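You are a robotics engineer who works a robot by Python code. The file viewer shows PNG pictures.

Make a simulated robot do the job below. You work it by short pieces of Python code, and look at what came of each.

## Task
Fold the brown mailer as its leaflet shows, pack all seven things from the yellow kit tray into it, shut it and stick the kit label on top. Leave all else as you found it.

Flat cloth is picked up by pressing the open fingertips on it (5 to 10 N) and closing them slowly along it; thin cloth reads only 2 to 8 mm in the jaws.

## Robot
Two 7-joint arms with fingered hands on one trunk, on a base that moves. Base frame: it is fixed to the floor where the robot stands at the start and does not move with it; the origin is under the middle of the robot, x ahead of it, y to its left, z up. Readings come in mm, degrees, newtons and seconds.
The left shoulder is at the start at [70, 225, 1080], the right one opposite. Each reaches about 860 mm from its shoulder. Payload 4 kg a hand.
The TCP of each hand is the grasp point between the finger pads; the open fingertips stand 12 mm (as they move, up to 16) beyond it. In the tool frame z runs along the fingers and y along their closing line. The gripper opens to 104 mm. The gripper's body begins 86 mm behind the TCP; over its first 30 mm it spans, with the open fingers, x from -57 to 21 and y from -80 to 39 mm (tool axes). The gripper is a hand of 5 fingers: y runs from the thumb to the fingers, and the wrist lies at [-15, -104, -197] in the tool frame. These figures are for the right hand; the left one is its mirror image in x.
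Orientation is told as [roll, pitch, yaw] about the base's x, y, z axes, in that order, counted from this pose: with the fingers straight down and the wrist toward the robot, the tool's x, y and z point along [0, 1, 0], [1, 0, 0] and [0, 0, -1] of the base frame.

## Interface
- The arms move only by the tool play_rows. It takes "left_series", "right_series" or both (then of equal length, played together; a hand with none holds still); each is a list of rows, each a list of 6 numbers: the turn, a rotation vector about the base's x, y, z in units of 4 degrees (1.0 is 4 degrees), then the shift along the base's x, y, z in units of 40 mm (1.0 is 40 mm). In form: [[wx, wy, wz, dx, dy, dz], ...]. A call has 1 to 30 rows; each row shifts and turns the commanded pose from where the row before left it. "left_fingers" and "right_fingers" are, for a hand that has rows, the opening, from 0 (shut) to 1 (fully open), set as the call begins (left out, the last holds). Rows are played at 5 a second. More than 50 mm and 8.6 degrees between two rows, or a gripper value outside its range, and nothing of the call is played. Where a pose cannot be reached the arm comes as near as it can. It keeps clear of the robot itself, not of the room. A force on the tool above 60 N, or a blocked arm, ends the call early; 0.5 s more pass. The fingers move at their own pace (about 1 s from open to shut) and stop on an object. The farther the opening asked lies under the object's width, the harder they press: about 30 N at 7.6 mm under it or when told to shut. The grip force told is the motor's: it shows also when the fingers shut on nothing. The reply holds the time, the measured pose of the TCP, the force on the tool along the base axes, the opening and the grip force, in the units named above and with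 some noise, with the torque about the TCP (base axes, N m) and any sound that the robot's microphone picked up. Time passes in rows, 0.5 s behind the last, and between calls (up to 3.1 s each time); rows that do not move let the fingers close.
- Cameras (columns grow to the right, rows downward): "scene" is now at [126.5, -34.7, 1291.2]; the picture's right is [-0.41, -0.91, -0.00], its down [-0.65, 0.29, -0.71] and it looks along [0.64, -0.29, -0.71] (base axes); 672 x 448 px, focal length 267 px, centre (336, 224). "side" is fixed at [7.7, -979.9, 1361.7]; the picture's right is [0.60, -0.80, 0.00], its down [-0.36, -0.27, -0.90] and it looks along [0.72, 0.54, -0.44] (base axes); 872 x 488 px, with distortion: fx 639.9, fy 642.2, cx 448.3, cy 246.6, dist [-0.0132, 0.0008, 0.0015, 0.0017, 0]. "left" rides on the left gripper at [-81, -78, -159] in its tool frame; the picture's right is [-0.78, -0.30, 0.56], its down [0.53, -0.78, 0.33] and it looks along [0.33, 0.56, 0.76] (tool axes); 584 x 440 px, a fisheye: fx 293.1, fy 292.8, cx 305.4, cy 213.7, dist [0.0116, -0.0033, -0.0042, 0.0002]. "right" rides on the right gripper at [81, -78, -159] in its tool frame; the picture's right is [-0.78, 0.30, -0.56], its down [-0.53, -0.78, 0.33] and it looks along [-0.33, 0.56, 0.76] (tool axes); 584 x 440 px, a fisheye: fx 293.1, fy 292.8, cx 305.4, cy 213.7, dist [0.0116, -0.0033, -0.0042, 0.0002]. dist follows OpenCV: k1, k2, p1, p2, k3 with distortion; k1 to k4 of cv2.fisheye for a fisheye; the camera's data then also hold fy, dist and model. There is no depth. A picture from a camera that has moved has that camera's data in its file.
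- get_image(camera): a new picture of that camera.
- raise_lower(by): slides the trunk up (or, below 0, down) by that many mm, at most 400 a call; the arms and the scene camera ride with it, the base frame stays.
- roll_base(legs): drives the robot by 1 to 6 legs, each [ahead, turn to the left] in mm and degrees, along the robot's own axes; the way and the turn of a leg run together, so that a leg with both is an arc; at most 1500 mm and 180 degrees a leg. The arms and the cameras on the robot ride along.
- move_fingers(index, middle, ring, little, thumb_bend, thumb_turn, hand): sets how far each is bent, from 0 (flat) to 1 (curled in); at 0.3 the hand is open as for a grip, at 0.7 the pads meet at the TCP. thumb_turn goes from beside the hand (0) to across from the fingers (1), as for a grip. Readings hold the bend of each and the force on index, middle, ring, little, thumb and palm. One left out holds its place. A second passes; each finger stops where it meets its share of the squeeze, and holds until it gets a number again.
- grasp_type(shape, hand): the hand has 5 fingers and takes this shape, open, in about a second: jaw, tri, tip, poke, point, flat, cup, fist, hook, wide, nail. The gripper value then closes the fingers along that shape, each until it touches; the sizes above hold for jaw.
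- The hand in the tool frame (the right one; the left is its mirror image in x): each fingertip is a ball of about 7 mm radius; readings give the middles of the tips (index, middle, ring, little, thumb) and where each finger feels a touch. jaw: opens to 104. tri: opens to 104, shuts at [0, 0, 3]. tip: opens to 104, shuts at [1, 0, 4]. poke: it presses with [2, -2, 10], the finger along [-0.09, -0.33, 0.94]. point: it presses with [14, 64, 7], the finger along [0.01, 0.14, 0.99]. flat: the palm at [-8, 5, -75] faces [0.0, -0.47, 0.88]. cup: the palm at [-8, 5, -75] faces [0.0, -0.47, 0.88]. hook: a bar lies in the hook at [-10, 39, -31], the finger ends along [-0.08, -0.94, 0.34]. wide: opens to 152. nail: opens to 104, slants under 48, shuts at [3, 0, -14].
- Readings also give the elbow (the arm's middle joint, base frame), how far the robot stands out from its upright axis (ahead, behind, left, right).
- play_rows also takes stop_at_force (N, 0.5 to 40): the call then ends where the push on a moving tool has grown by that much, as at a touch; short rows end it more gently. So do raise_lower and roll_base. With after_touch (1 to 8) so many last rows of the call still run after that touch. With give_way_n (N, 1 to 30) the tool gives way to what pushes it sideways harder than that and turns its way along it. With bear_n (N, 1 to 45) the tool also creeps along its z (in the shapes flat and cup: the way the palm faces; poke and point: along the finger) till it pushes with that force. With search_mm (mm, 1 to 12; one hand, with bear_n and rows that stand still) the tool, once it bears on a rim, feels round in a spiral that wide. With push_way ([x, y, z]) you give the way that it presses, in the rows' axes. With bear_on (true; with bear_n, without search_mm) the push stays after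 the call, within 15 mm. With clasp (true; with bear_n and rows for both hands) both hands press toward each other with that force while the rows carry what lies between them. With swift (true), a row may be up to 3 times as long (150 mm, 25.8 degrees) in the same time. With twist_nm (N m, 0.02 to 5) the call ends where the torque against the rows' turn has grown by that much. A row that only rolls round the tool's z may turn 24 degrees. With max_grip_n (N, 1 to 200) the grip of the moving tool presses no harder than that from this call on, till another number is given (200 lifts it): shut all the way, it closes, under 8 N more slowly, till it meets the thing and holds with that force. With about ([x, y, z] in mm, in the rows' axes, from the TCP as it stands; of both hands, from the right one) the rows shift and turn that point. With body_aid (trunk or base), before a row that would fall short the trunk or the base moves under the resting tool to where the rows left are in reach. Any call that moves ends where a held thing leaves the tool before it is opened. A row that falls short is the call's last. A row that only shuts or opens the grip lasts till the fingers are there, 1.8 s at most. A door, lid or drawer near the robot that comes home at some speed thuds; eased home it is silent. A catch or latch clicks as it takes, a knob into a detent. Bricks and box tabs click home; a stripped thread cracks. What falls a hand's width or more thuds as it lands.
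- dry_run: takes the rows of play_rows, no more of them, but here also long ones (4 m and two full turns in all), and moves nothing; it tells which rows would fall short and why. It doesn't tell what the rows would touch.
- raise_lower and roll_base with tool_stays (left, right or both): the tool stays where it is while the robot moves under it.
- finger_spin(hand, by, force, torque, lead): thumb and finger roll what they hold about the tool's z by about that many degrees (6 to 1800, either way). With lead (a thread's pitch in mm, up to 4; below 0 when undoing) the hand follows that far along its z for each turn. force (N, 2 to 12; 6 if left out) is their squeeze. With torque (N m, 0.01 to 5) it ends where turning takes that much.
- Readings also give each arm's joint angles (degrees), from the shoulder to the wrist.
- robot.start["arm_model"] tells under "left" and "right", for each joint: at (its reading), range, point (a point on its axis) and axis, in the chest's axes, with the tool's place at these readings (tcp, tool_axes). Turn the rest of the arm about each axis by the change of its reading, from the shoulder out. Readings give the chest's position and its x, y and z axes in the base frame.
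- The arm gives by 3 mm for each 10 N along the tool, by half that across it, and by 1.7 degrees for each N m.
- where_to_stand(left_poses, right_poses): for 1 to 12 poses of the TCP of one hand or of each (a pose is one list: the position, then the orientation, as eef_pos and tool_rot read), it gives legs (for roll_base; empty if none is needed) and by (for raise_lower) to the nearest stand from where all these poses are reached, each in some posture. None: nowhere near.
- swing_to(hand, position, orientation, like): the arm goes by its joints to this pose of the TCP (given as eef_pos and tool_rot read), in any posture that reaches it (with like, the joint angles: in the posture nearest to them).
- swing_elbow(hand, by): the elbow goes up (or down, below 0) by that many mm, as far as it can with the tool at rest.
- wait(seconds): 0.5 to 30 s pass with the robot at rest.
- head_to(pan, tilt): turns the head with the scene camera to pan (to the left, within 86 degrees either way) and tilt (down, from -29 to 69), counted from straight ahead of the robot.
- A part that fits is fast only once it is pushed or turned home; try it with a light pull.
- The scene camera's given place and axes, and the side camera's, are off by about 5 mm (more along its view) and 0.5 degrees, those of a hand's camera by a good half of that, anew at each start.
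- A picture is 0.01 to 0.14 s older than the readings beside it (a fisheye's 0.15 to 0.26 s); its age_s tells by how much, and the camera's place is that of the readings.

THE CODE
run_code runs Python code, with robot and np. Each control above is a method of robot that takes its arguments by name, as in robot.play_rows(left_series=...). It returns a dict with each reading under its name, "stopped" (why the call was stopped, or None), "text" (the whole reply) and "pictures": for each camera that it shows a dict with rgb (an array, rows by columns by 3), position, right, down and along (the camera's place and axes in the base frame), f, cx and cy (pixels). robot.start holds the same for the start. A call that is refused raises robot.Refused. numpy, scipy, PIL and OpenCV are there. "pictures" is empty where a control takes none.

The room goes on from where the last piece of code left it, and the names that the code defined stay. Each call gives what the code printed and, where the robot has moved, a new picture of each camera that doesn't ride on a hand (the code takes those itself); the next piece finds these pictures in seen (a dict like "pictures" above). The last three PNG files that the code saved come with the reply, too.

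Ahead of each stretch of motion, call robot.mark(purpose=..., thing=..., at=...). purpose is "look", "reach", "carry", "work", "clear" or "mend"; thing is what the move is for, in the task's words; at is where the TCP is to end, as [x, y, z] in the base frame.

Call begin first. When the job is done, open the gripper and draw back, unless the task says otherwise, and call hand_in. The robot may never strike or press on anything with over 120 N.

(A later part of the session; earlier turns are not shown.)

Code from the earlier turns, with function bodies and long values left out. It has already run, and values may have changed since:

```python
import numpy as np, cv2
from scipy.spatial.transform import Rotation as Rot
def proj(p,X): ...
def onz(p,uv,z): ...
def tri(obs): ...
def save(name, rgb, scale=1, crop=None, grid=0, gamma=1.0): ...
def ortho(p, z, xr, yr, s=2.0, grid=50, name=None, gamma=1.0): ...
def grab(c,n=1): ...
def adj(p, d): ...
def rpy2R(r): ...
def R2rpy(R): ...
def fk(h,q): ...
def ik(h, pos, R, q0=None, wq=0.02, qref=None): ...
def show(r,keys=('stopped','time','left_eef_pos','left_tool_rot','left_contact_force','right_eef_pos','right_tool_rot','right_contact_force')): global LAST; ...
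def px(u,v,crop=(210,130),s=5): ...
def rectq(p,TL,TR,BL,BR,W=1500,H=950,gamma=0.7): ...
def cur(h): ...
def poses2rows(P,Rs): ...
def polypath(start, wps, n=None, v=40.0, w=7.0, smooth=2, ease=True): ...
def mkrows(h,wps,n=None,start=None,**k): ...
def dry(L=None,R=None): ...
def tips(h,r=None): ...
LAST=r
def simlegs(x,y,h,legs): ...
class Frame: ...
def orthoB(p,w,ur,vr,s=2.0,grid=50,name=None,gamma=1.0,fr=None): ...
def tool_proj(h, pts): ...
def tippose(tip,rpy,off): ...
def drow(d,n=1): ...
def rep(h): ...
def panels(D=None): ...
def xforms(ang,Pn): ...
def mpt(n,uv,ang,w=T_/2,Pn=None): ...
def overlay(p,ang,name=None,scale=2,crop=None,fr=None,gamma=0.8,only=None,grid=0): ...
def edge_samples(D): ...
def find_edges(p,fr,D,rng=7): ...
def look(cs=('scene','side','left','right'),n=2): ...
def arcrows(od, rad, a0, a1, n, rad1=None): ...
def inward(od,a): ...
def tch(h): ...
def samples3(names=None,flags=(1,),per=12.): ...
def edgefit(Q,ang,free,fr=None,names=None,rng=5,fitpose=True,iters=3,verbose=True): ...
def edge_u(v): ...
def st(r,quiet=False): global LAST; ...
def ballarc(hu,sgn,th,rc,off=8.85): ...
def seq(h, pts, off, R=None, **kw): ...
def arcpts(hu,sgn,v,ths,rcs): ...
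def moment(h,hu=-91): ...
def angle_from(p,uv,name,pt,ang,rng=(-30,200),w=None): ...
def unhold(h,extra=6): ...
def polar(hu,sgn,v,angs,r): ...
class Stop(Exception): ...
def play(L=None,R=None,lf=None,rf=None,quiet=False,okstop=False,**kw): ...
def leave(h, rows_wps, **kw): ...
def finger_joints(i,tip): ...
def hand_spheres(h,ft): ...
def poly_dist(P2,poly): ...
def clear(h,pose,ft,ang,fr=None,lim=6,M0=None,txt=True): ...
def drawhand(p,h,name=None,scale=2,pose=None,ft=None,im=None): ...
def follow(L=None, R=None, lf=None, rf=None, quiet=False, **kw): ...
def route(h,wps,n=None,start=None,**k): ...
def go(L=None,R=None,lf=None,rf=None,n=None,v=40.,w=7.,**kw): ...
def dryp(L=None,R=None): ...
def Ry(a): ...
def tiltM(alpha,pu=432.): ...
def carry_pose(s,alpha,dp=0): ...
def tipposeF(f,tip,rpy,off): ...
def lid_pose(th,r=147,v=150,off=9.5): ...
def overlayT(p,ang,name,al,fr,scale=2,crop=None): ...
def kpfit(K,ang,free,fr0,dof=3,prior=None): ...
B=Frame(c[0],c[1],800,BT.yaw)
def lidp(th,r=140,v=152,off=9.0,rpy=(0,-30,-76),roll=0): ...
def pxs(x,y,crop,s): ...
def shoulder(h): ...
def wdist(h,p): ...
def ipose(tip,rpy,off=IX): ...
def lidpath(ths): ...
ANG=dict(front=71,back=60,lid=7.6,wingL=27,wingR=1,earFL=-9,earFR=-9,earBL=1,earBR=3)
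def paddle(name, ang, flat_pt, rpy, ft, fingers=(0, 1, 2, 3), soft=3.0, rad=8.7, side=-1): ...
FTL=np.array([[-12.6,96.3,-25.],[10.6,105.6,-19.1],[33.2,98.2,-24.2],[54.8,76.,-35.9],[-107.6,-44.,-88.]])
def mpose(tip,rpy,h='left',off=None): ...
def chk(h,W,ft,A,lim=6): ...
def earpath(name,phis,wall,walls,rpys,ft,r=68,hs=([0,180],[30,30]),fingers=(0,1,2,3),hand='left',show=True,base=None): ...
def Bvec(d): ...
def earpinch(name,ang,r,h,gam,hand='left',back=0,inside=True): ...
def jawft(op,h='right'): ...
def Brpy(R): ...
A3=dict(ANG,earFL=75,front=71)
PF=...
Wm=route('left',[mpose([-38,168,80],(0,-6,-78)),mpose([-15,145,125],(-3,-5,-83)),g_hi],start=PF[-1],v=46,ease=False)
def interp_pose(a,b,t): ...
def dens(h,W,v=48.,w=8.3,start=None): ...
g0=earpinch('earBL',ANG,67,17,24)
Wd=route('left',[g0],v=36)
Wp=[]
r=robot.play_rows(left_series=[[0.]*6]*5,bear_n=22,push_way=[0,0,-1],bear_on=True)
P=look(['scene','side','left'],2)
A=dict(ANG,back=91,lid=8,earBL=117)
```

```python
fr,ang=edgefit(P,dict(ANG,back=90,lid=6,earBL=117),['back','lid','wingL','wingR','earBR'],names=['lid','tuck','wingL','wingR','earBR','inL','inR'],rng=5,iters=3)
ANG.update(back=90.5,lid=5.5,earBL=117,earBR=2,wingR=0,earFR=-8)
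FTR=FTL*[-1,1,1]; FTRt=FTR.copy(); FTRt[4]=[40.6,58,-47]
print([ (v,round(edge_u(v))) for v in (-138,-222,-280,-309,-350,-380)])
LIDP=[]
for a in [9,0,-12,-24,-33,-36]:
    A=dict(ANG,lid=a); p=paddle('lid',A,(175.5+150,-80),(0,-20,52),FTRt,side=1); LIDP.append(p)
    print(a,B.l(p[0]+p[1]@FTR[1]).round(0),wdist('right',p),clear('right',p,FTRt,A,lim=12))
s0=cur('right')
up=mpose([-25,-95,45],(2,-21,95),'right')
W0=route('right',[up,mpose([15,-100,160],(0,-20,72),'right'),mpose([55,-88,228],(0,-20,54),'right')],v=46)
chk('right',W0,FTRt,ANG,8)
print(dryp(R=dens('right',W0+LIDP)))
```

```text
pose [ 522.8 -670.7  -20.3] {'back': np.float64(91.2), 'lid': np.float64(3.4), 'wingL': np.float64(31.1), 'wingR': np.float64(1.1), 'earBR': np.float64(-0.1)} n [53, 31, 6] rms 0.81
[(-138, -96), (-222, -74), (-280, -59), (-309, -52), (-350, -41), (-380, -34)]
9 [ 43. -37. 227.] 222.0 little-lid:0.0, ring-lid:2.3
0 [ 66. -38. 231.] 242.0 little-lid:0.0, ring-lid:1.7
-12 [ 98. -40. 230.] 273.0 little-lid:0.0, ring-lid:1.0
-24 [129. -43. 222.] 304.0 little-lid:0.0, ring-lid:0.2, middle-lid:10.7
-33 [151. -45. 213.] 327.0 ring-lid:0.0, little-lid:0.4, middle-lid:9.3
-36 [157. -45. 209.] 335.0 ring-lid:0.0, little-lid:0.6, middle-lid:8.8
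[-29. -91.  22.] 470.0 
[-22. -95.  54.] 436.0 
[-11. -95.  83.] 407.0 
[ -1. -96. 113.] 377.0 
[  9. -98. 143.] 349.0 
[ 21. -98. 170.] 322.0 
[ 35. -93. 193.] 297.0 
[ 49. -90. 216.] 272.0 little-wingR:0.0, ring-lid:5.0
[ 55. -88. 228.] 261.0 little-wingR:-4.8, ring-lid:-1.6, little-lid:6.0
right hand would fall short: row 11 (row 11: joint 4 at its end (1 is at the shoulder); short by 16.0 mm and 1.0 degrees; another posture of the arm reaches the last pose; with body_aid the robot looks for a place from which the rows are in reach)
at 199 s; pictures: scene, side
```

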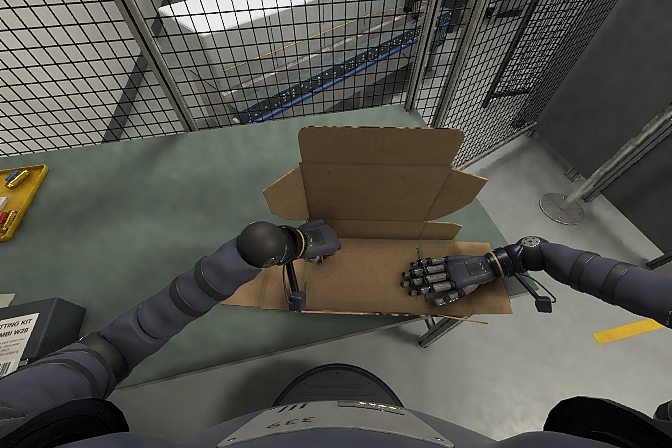

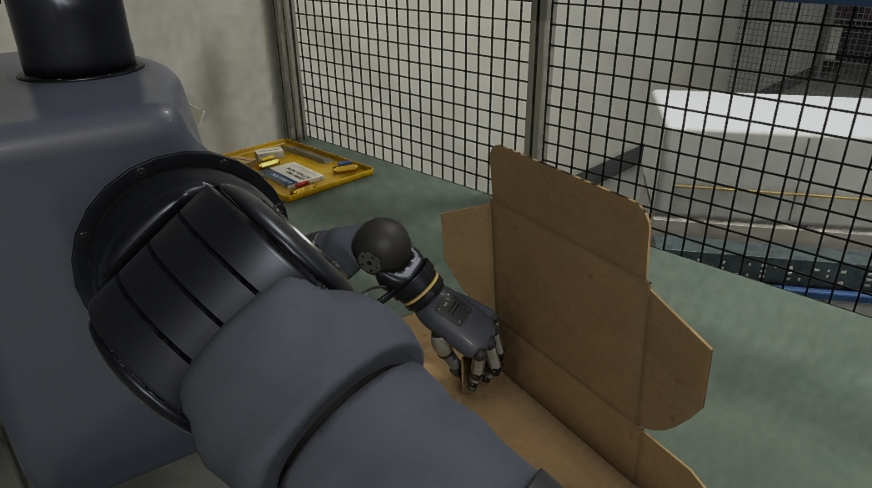

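```python
B.set(522.8,-670.7,800,-20.4); ANG.update(back=91,lid=4)
LIDP=[]
for a in [10,-2,-14,-25,-33,-35]:
    A=dict(ANG,lid=a); p=paddle('lid',A,(175.5+140,-92),(0,-30,np.interp(-a,[-10,35],[74,62])),FTRt,side=1); LIDP.append(p)
    print(a,B.l(p[0]+p[1]@FTR[1]).round(0),wdist('right',p),clear('right',p,FTRt,A,lim=12))
W0=route('right',[mpose([-25,-92,45],(2,-22,95),'right'),mpose([0,-78,150],(0,-28,82),'right'),LIDP[0]],v=46)
chk('right',W0,FTRt,ANG,8)
A4=dict(ANG,lid=-8)
W2=route('right',[mpose([85,-110,205],(0,-28,72),'right'),mpose([70,-215,150],(0,-22,85),'right'),mpose([85,-248,85],(0,-16,90),'right'),mpose([135,-238,42],(0,-12,92),'right'),mpose([140,-198,30],(0,-11,92),'right')],start=LIDP[-1],v=46)
chk('right',W2,FTRt,A4,10)
PB=earpath('earBR',[8,25,42,60,78,95,112,128,142,152,158],'back',([0,180],[91,91]),([0,70,150],[(0,-10,92),(0,-8,78),(0,-5,55)]),FTR,hand='right',hs=([0,180],[32,32]),base=A4)
print(dryp(R=dens('right',W0+LIDP))); print(dryp(R=[W0[3],W0[-1],LIDP[-1]]+W2+PB))
```

```text
10 [ 21. -47. 221.] 318.0 little-lid:-0.0, little-wingR:10.0
-2 [ 53. -46. 226.] 329.0 little-lid:-0.0
-14 [ 85. -45. 224.] 342.0 little-lid:0.0, ring-lid:10.4
-25 [114. -44. 217.] 357.0 little-lid:0.0, ring-lid:8.4
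-33 [133. -44. 209.] 367.0 little-lid:0.0, ring-lid:7.0
-35 [138. -44. 207.] 370.0 little-lid:0.0, ring-lid:6.6
[-28. -90.  25.] 468.0 
[-20. -89.  67.] 431.0 
[ -8. -82. 114.] 398.0 
[  3. -74. 160.] 365.0 
[ 15. -56. 201.] 333.0 
[ 21. -47. 221.] 318.0 
[125. -61. 206.] 374.0 palm-wingR:-12.4, ring-wingR:-10.5, middle-lid:-8.8, little-wingR:-7.0, index-lid:-3.1, ring-lid:-1.8, middle-wingR:0.1
[ 98. -94. 205.] 386.0 little-wingR:-9.4, ring-wingR:-9.1, ring-lid:-6.3, middle-lid:-2.2, palm-wingR:2.0, middle-wingR:7.9
[  83. -128.  195.] 411.0 little-wingR:-9.6, ring-wingR:-7.1, ring-lid:7.4
[  78. -164.  176.] 446.0 ring-wingR:-5.5, little-wingR:5.0
[  72. -200.  158.] 482.0 ring-wingR:3.6
[  76. -227.  126.] 516.0 
[  85. -247.   87.] 548.0 
[ 117. -242.   58.] 577.0 
[ 137. -219.   36.] 586.0 
[ 140. -198.   30.] 579.0 
8 [ 113. -194.   29.] 548.0 index-earBR:0.0
25 [  93. -193.   28.] 520.0 index-earBR:-0.0
42 [  75. -186.   28.] 490.0 index-earBR:0.0
60 [  57. -174.   28.] 457.0 index-earBR:-0.0
78 [  40. -157.   29.] 421.0 index-earBR:-0.0, middle-earBR:1.3
95 [  29. -139.   30.] 386.0 middle-earBR:0.0, index-earBR:4.0
112 [  24. -118.   31.] 356.0 middle-earBR:0.0
128 [ 27. -97.  30.] 333.0 middle-earBR:-0.0, ring-earBR:4.1, thumb-earFR:4.6
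142 [ 34. -78.  30.] 318.0 ring-earBR:0.0, middle-earBR:0.1, thumb-earFR:2.0
152 [ 40. -65.  29.] 312.0 thumb-front:-1.6, thumb-earFR:-0.5, ring-earBR:0.0, middle-earBR:3.4
158 [ 43. -57.  27.] 313.0 thumb-front:-4.9, thumb-earFR:-1.8, ring-earBR:0.0, middle-earBR:6.3
every row is in reach
every row is in reach
at 199 s; pictures: scene, side
```

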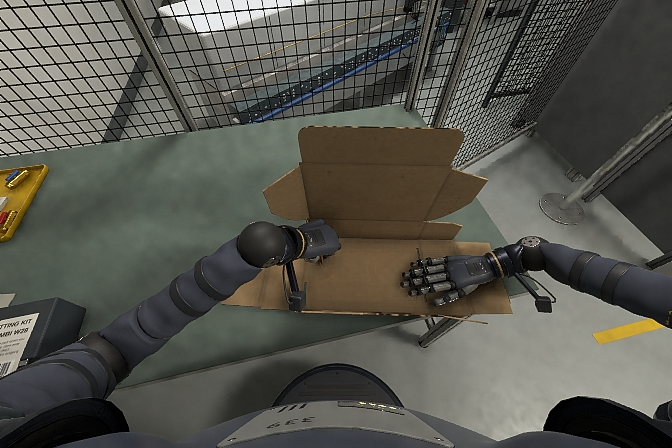

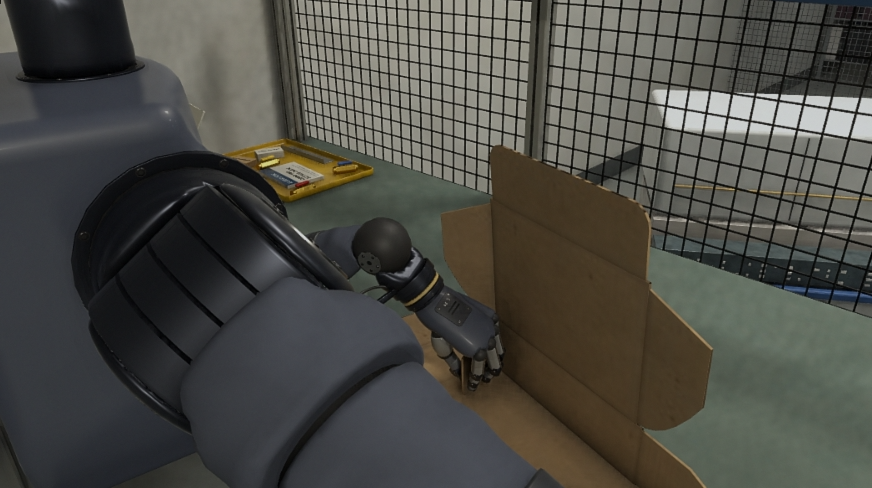

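```python
robot.mark(purpose='work',thing='lid of the brown mailer (leaned back, clear of the side wall)',at=LIDP[-1][0].round(0).tolist())
r=robot.play_rows(right_series=[[0,0,0,0,0,0.5],[0,0,0,0,0,0.45]]); st(r)
print(B.l(tips('left')).round(1))
W0=route('right',[mpose([0,-78,150],(0,-28,82),'right'),LIDP[0]],v=46,ease=False)
ret=[mpose([100,-52,215],(0,-30,68),'right'),mpose([62,-72,212],(0,-29,75),'right'),mpose([45,-105,198],(0,-27,79),'right')]
follow(R=dens('right',W0+LIDP[1:]+ret))
P=look(['scene','side','left'],2)
fr,ang=edgefit(P,dict(ANG,lid=-5),['back','lid','wingL','wingR','tuck'],names=['lid','tuck','wingL','wingR','earBR','inL','inR'],rng=8,iters=4)
overlay(P['scene'],ang,'b.png',3,(160,40,540,380),fr=fr)
overlay(P['side'],ang,'a.png',2,(300,50,872,488),fr=fr)
```

```text
t 199.9
   L [30.0, 99.5, 18.9] [16.6, -0.5, -63.4] F [-9.5, 0.3, 22.6] open 0.0 ff [15.6, 6.4, 2.5, 1.6, 29.1, 0.0]
   R [-31.5, -178.1, -33.6] [2.6, -22.1, 98.6] F [1.9, 0.3, 3.8] open 96.0 ff [0.0, 1.3, 2.6, 0.0, 0.0, 0.0]
[[ 27.2  96.8  13.9]
 [ 41.2 101.8  19.4]
 [ 53.9 108.1  27.1]
 [ 65.1 114.3  42.6]
 [ 26.5 107.5  16.9]]
t 203.0
   L [32.3, 100.0, 17.7] [16.6, -0.5, -63.2] F [-5.1, -2.9, 20.9] open 0.0 ff [16.9, 6.7, 2.5, 1.0, 26.9, 0.1]
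   R [19.1, -189.5, 131.5] [0.3, -26.2, 78.8] F [1.1, -0.2, -0.5] open 96.0 ff [0.0, 0.1, 0.1, 0.0, 0.0, 0.1]
pose [ 527.5 -675.2  -18.5] {'back': np.float64(92.2), 'lid': np.float64(-11.2), 'wingL': np.float64(29.2), 'wingR': np.float64(1.5), 'tuck': np.float64(0.8)} n [39, 20, 3] rms 0.94
at 203 s; pictures: scene, side, b.png, a.png
```

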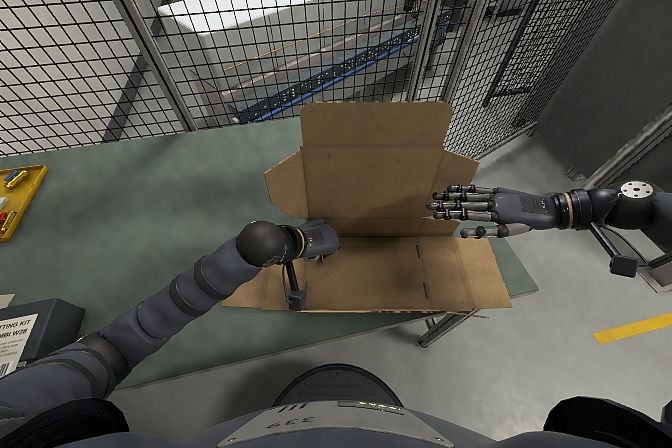

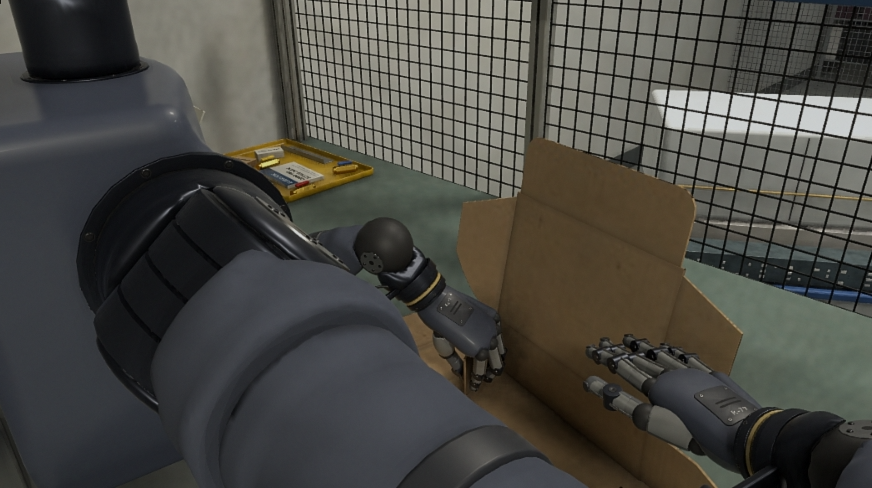

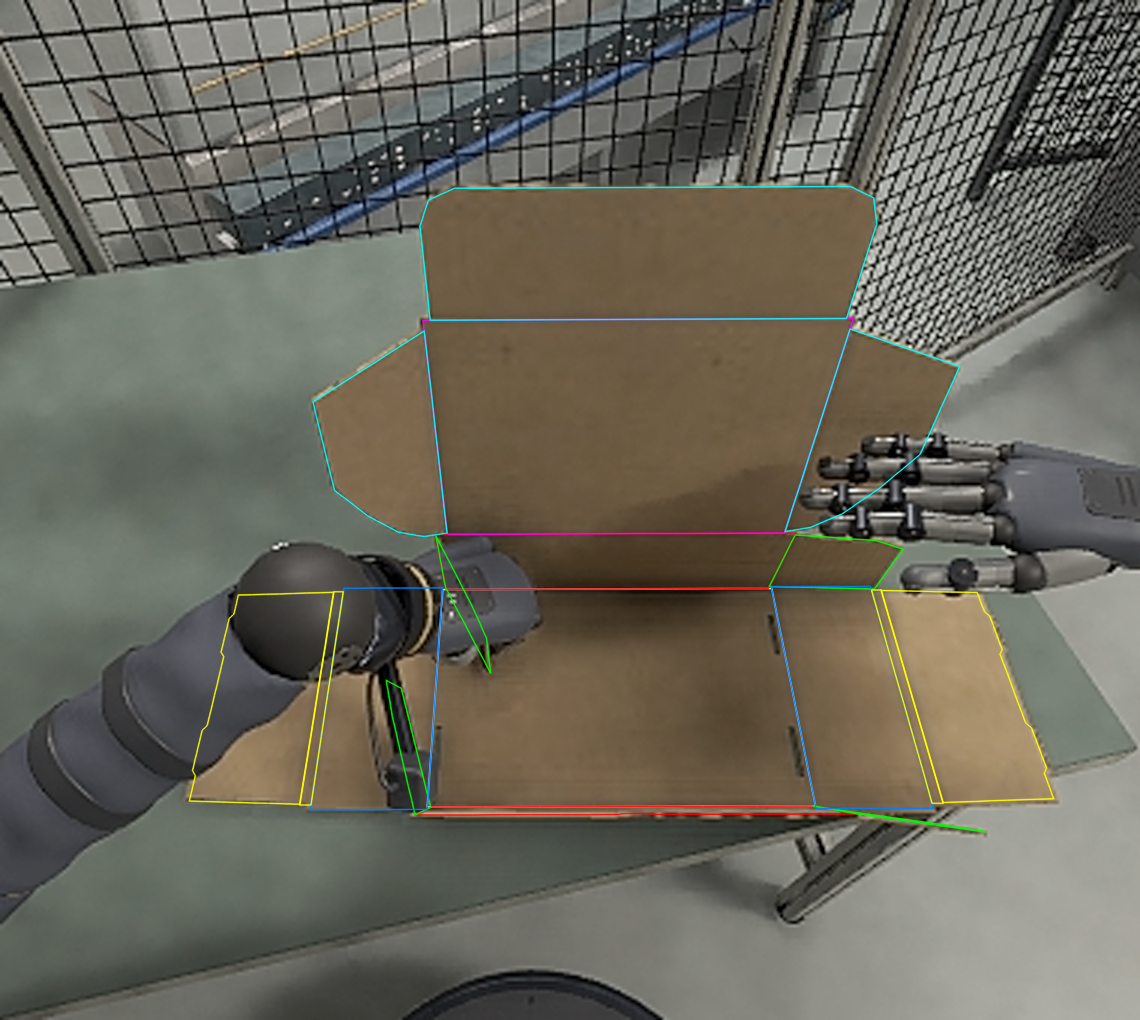

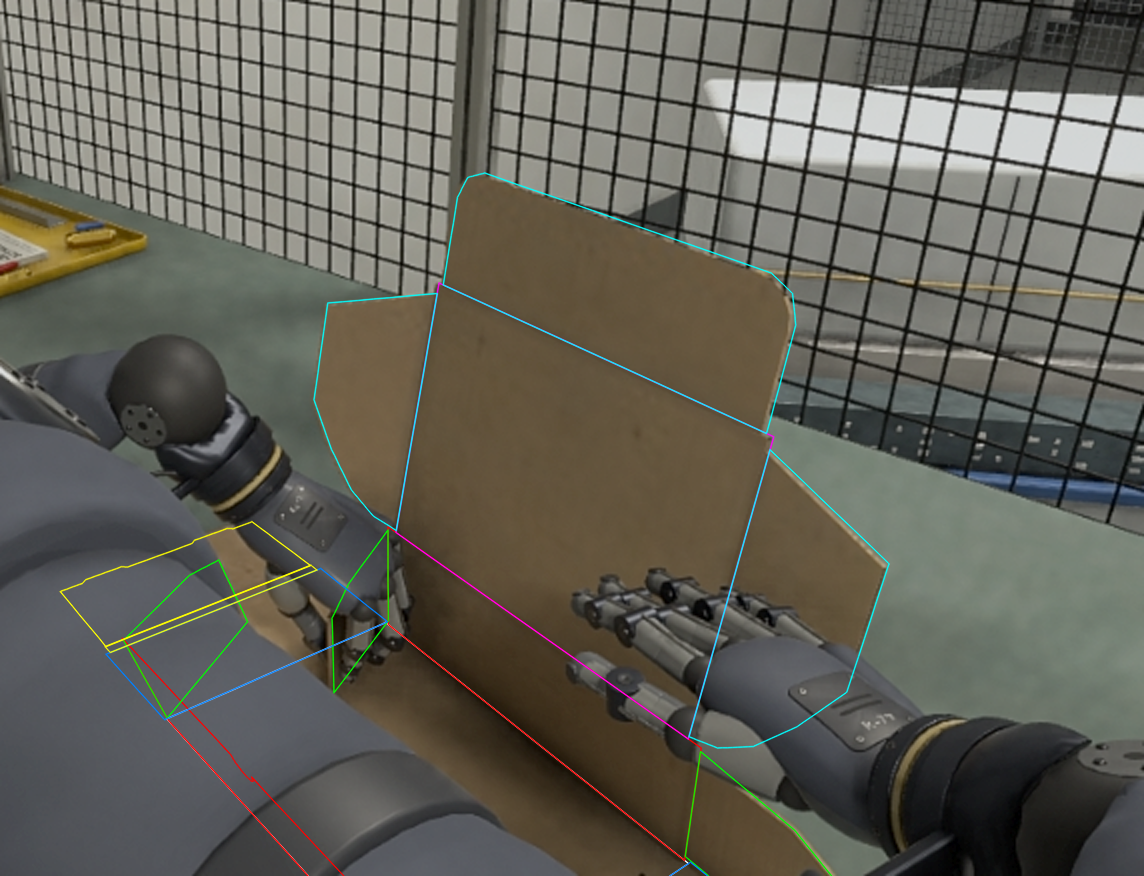

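```python
B.set(527.5,-675.2,800,-18.5); ANG.update(back=91.5,lid=-11,wingR=1.5,wingL=29,earBR=0)
W2=route('right',[mpose([52,-205,145],(0,-22,85),'right'),mpose([82,-246,85],(0,-16,90),'right'),mpose([130,-240,44],(0,-12,92),'right'),mpose([136,-198,31],(0,-11,92),'right')],v=46)
chk('right',W2,FTRt,ANG,10)
PB=earpath('earBR',[8,25,42,60,78,95,112,128,142,152,158,140,118,96],'back',([0,180],[91.5,91.5]),([0,70,150],[(0,-10,92),(0,-8,80),(0,-5,58)]),FTRt,hand='right',hs=([0,180],[34,34]),show=False)
for p,e in zip(PB[6:11],[112,128,142,152,158]): print(e,clear('right',p,FTRt,dict(ANG,earBR=e),lim=6))
A5=dict(ANG,earBR=78)
W3=route('right',[mpose([8,-180,70],(0,-10,76),'right'),mpose([-60,-190,102],(0,-15,75),'right')],start=PB[-1],v=46,ease=False)
chk('right',W3,FTRt,A5,10)
W=dens('right',W2+PB+W3); print(len(W),dryp(R=W))
robot.mark(purpose='work',thing='back right ear of the brown mailer',at=PB[10][0].round(0).tolist())
follow(R=W)
st(robot.move_fingers(thumb_bend=0,thumb_turn=0,hand='right'))
P=look(['scene','side','left','right'],2)
fr,ang=edgefit(P,A5,['back','lid','wingR'],names=['lid','tuck','wingL','wingR','inL','inR'],rng=8,iters=4)
overlay(P['scene'],ang,'b.png',3,(160,40,600,400),fr=fr)
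overlay(P['left'],ang,'a.png',2,fr=fr)
```

```text
[  40. -124.  186.] 407.0 
[  45. -160.  168.] 445.0 little-wingR:8.7
[  51. -196.  150.] 484.0 
[  64. -222.  120.] 522.0 
[  81. -244.   87.] 559.0 
[ 113. -242.   58.] 588.0 
[ 133. -219.   38.] 596.0 
[ 136. -198.   31.] 589.0 
112 middle-earBR:-0.0
128 middle-earBR:-0.0, ring-earBR:2.9
142 ring-earBR:-0.0, middle-earBR:1.4
152 ring-earBR:-0.0, middle-earBR:4.7
158 ring-earBR:-0.0, little-earBR:5.8
[  12. -170.   61.] 410.0 middle-earBR:9.0
[ -20. -184.   83.] 397.0 
[ -60. -190.  102.] 376.0 
25 every row is in reach
t 208.5
   L [35.6, 106.6, 16.8] [17.0, -0.7, -64.4] F [1.7, 8.3, 22.0] open 0.0 ff [25.5, 3.3, 0.0, 2.7, 26.4, 0.0]
   R [-95.9, -282.0, 55.8] [-0.2, -14.8, 75.2] F [-0.6, 0.1, -0.3] open 96.0 ff [0.1, 0.0, 0.0, 0.1, 0.0, 0.0]
t 210.5
   L [35.5, 106.7, 16.8] [17.0, -0.7, -64.4] F [3.2, 8.3, 22.9] open 0.0 ff [25.8, 3.3, 0.1, 1.9, 26.0, 0.0]
   R [-95.7, -282.3, 55.3] [0.1, -14.7, 75.3] F [0.6, 0.6, 0.2] open 163.4 ff [0.1, 0.0, 0.0, 0.0, 0.0, 0.0]
pose [ 528.1 -647.8  -19.7] {'back': np.float64(93.8), 'lid': np.float64(-12.5), 'wingR': np.float64(0.4)} n [37, 21, 2, 17] rms 1.48
at 211 s; pictures: scene, side, b.png, a.png
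```

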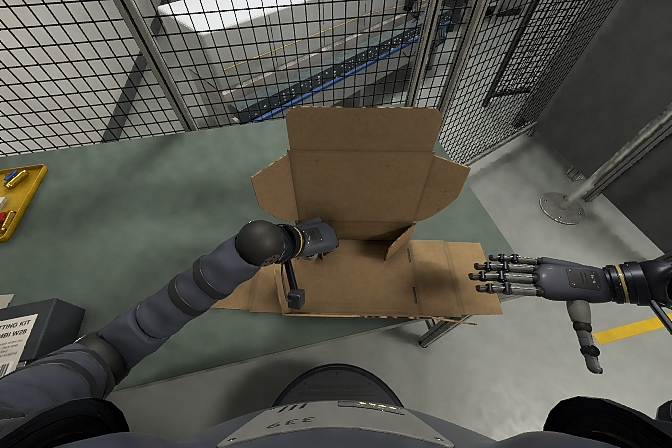

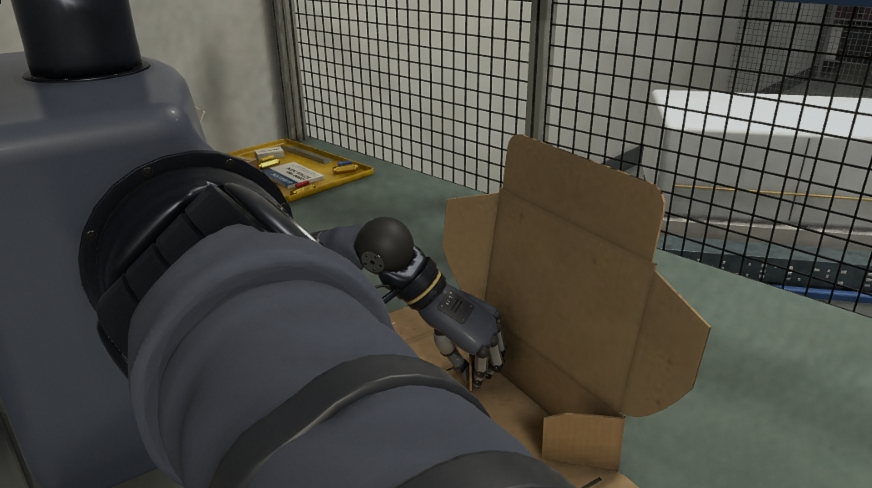

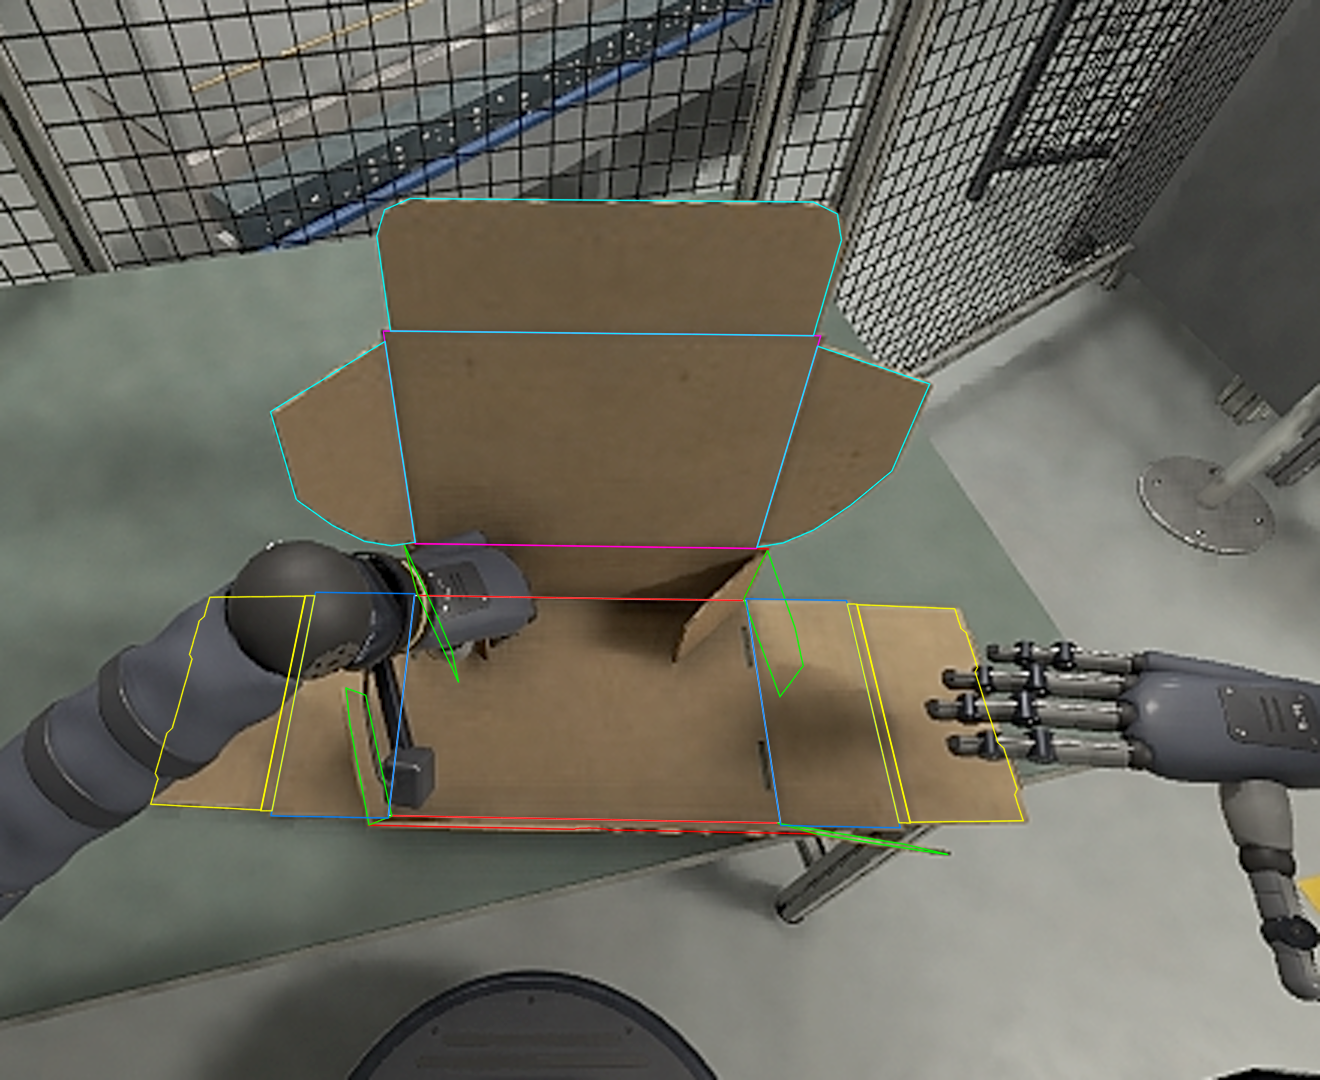

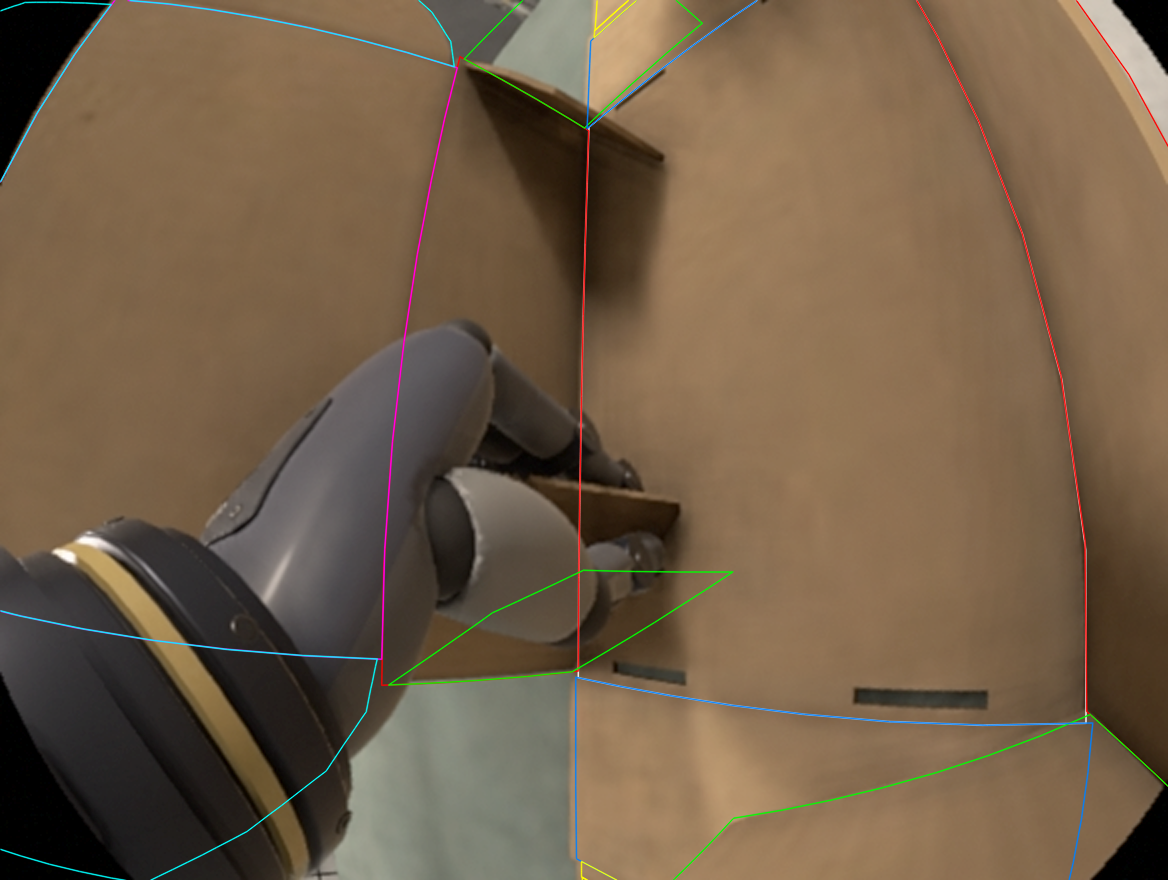

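```python
B.set(528.1,-647.8,800,-19.7)
S=P['scene']; c=(160,40)
K=[(S,'earBR',(95,-222),pxs(675,661,c,3)),(S,'earBR',(157,-222),pxs(684,630,c,3)),(P['left'],'earBR',(95,-222),pxs(664,158,(0,0),2)),(P['left'],'earBL',(95,222),pxs(680,508,(0,0),2)),
   (P['side'],'earBR',(95,-222),(543,460)),(P['side'],'earBR',(157,-222),(544,418))]
for k in K: print(k[1],angle_from(k[0],k[3],k[1],k[2],dict(ANG,back=93),rng=(60,175)))
Q={k:P[k] for k in ['scene','left','right']}
fr,ang=edgefit(Q,dict(ANG,back=93,lid=-12),[],names=['inL','inR','sideR'],rng=4,iters=3)
overlay(P['right'],dict(ANG,back=93,lid=-12,earBR=135,earBL=135),'c.png',2,fr=fr)
overlay(P['scene'],dict(ANG,back=93,lid=-12,earBR=135,earBL=135),'b.png',5,(260,200,520,350),fr=fr)
```

```text
earBR (np.float64(136.5), 1.0)
earBR (np.float64(136.5), 0.7)
earBR (np.float64(137.0), 3.2)
earBL (np.float64(136.5), 2.6)
earBR (np.float64(134.5), 0.7)
earBR (np.float64(136.5), 1.2)
pose [ 528.8 -647.   -19.6] {} n [13, 2, 14] rms 0.68
at 211 s; pictures: c.png, b.png
```

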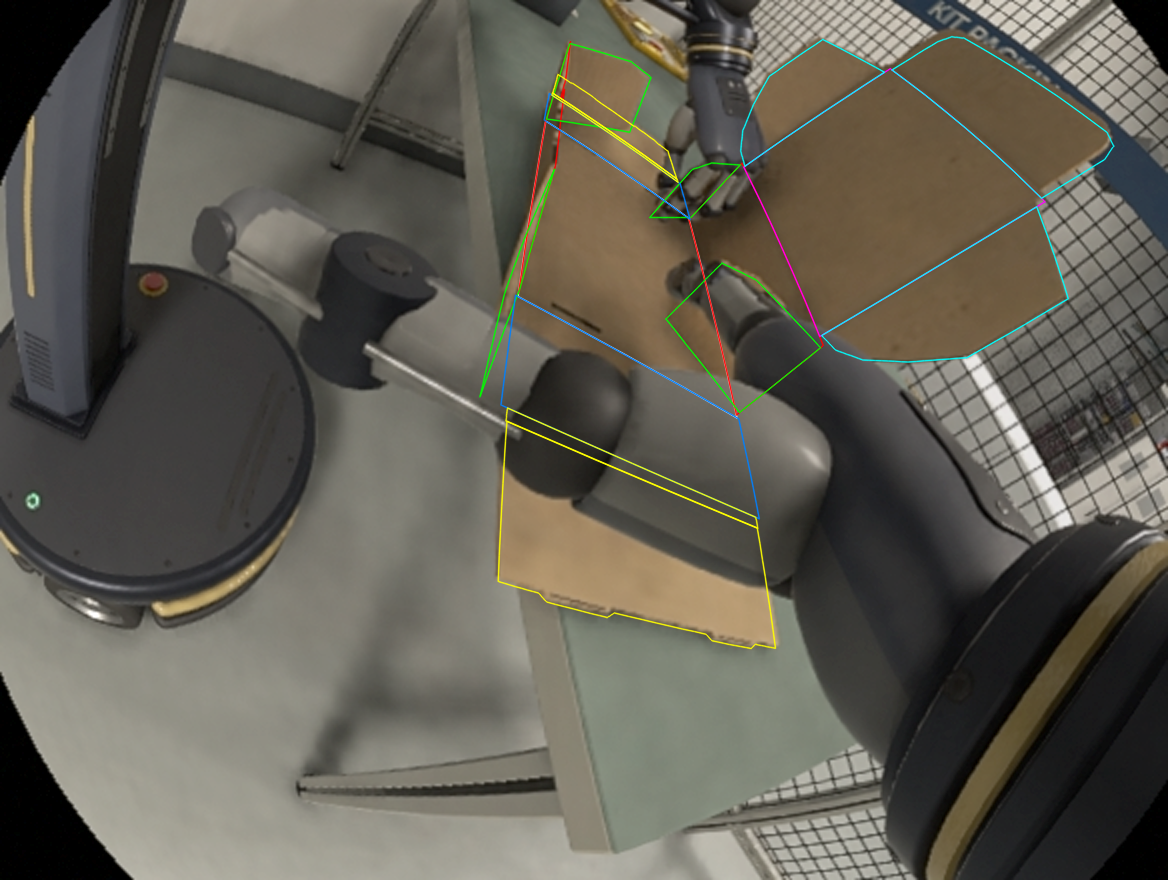

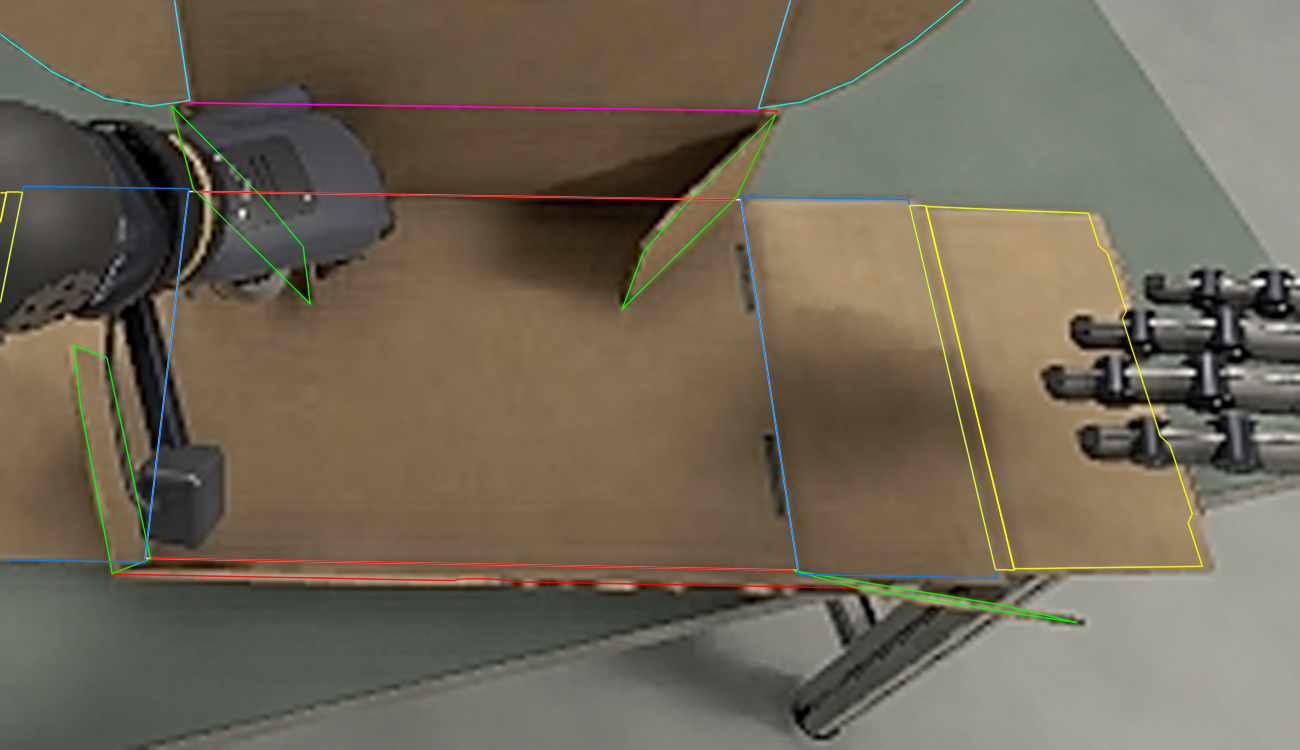

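```python
B.set(528.5,-647.5,800,-19.65); ANG.update(back=93,lid=-12,earBR=136,earBL=136,front=70,earFR=-8)
print(LAST['right_fingertips']); FTR=np.array([[12.6,96.3,-25.],[-10.6,105.6,-19.1],[-33.2,98.2,-24.2],[-54.8,76.,-35.9],[107.6,-44.,-88.]])
Wm=route('right',[mpose([-172,-170,90],(0,-17,76),'right'),mpose([-176,-160,26],(0,-10,76),'right')],v=46)
chk('right',Wm,FTR,ANG,10)
PF=earpath('earFR',[-5,12,30,48,66,84,102,120,136,148,153,135,112,90],'front',([-10,10,90,150],[71,78,73,68]),([0,105,150],[(0,-8,75),(0,-8,76),(0,-8,100)]),FTR,r=70,hs=([20,110],[36,18]),hand='right')
stop=paddle('earBR',dict(ANG,earBR=92.5),(91.3+34,-(135.7+58)),(0,-6,88),FTR)
Ws=route('right',[mpose([-10,-160,42],(0,-7,82),'right'),stop],start=PF[-1],v=30,ease=False)
chk('right',Ws,FTR,dict(ANG,earFR=74,earBR=92.5),8)
print(dryp(R=dens('right',Wm+PF+Ws)))
```

```text
[[12.0, 96.0, -24.0], [-9.5, 106.0, -19.7], [-32.8, 98.6, -23.7], [-55.1, 74.7, -35.6], [108.5, -40.4, -87.6]]
[ -66. -212.   99.] 367.0 
[-100. -198.   96.] 344.0 
[-134. -185.   93.] 323.0 
[-169. -171.   90.] 306.0 
[-175. -163.   49.] 307.0 little-earFR:6.8
[-176. -160.   26.] 310.0 
-5 [-151. -163.   19.] 314.0 little-earFR:-1.2
12 [-127. -168.   26.] 321.0 little-earFR:-0.0
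30 [ -99. -175.   32.] 334.0 ring-earFR:0.1, little-earFR:0.1
48 [ -70. -179.   38.] 348.0 ring-earFR:-0.0, middle-earFR:3.5
66 [ -46. -170.   41.] 355.0 middle-earFR:0.0, ring-earFR:4.0
84 [ -29. -152.   42.] 356.0 middle-earFR:-0.0, index-earFR:6.4
102 [ -18. -128.   39.] 353.0 index-earFR:0.0, middle-earFR:0.6
120 [ -19. -104.   37.] 369.0 index-earFR:-0.0, middle-earFR:4.1
136 [-28. -84.  34.] 383.0 index-earFR:0.0, middle-earFR:6.4
148 [-38. -70.  31.] 392.0 index-earFR:0.0
153 [-42. -66.  29.] 391.0 index-earFR:-0.0
135 [-27. -85.  34.] 382.0 index-earFR:-0.0, middle-earFR:6.3
112 [ -17. -115.   37.] 361.0 index-earFR:0.0, middle-earFR:2.9
90 [ -24. -144.   41.] 355.0 middle-earFR:-0.0, index-earFR:4.1
[ -11. -158.   42.] 385.0 middle-earFR:-3.2, index-earFR:0.6
[   9. -151.   37.] 408.0 index-earFR:-6.6
[  30. -142.   31.] 431.0 middle-earBR:0.0, ring-earBR:7.7
every row is in reach
at 211 s; pictures: scene, side
```

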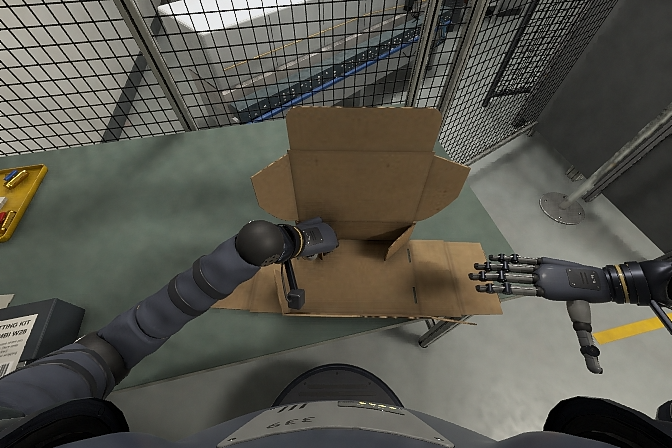

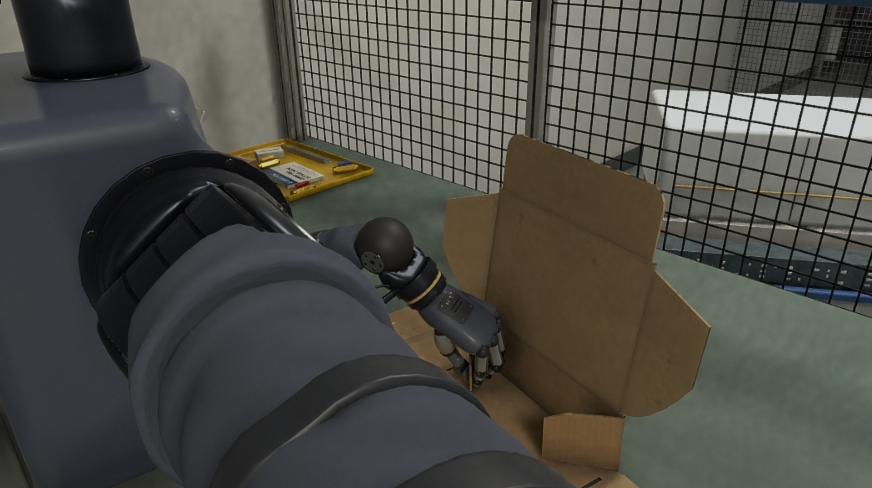

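```python
Ws=route('right',[mpose([-22,-168,43],(0,-7,80),'right'),mpose([22,-170,36],(0,-7,85),'right'),stop],start=PF[-1],v=32,ease=False)
robot.mark(purpose='work',thing='front right ear of the brown mailer',at=PF[10][0].round(0).tolist())
follow(R=dens('right',Wm+PF+Ws))
P=look(['scene','side','left','right'],2)
A=dict(ANG,earFR=74,front=68)
fr,ang=edgefit({k:P[k] for k in ['scene','left','right']},A,['lid'],names=['inL','inR','sideR','lid','tuck','wingL','wingR'],rng=6,iters=3)
overlay(P['scene'],ang,'b.png',5,(260,200,520,350),fr=fr)
overlay(P['right'],ang,'c.png',2,fr=fr)
```

```text
t 216.2
   L [41.5, 80.6, 16.7] [17.0, -0.7, -63.4] F [3.0, 7.7, 21.4] open 0.0 ff [27.3, 3.2, 0.1, 1.6, 25.6, 0.0]
   R [16.6, -243.7, 3.4] [0.3, -6.1, 88.0] F [0.2, 0.2, 0.1] open 168.0 ff [0.1, 0.0, 0.0, 0.1, 0.1, 0.1]
pose [ 527.5 -647.8  -19.8] {'lid': np.float64(-11.9)} n [32, 14] rms 0.69
at 216 s; pictures: scene, side, b.png, c.png
```

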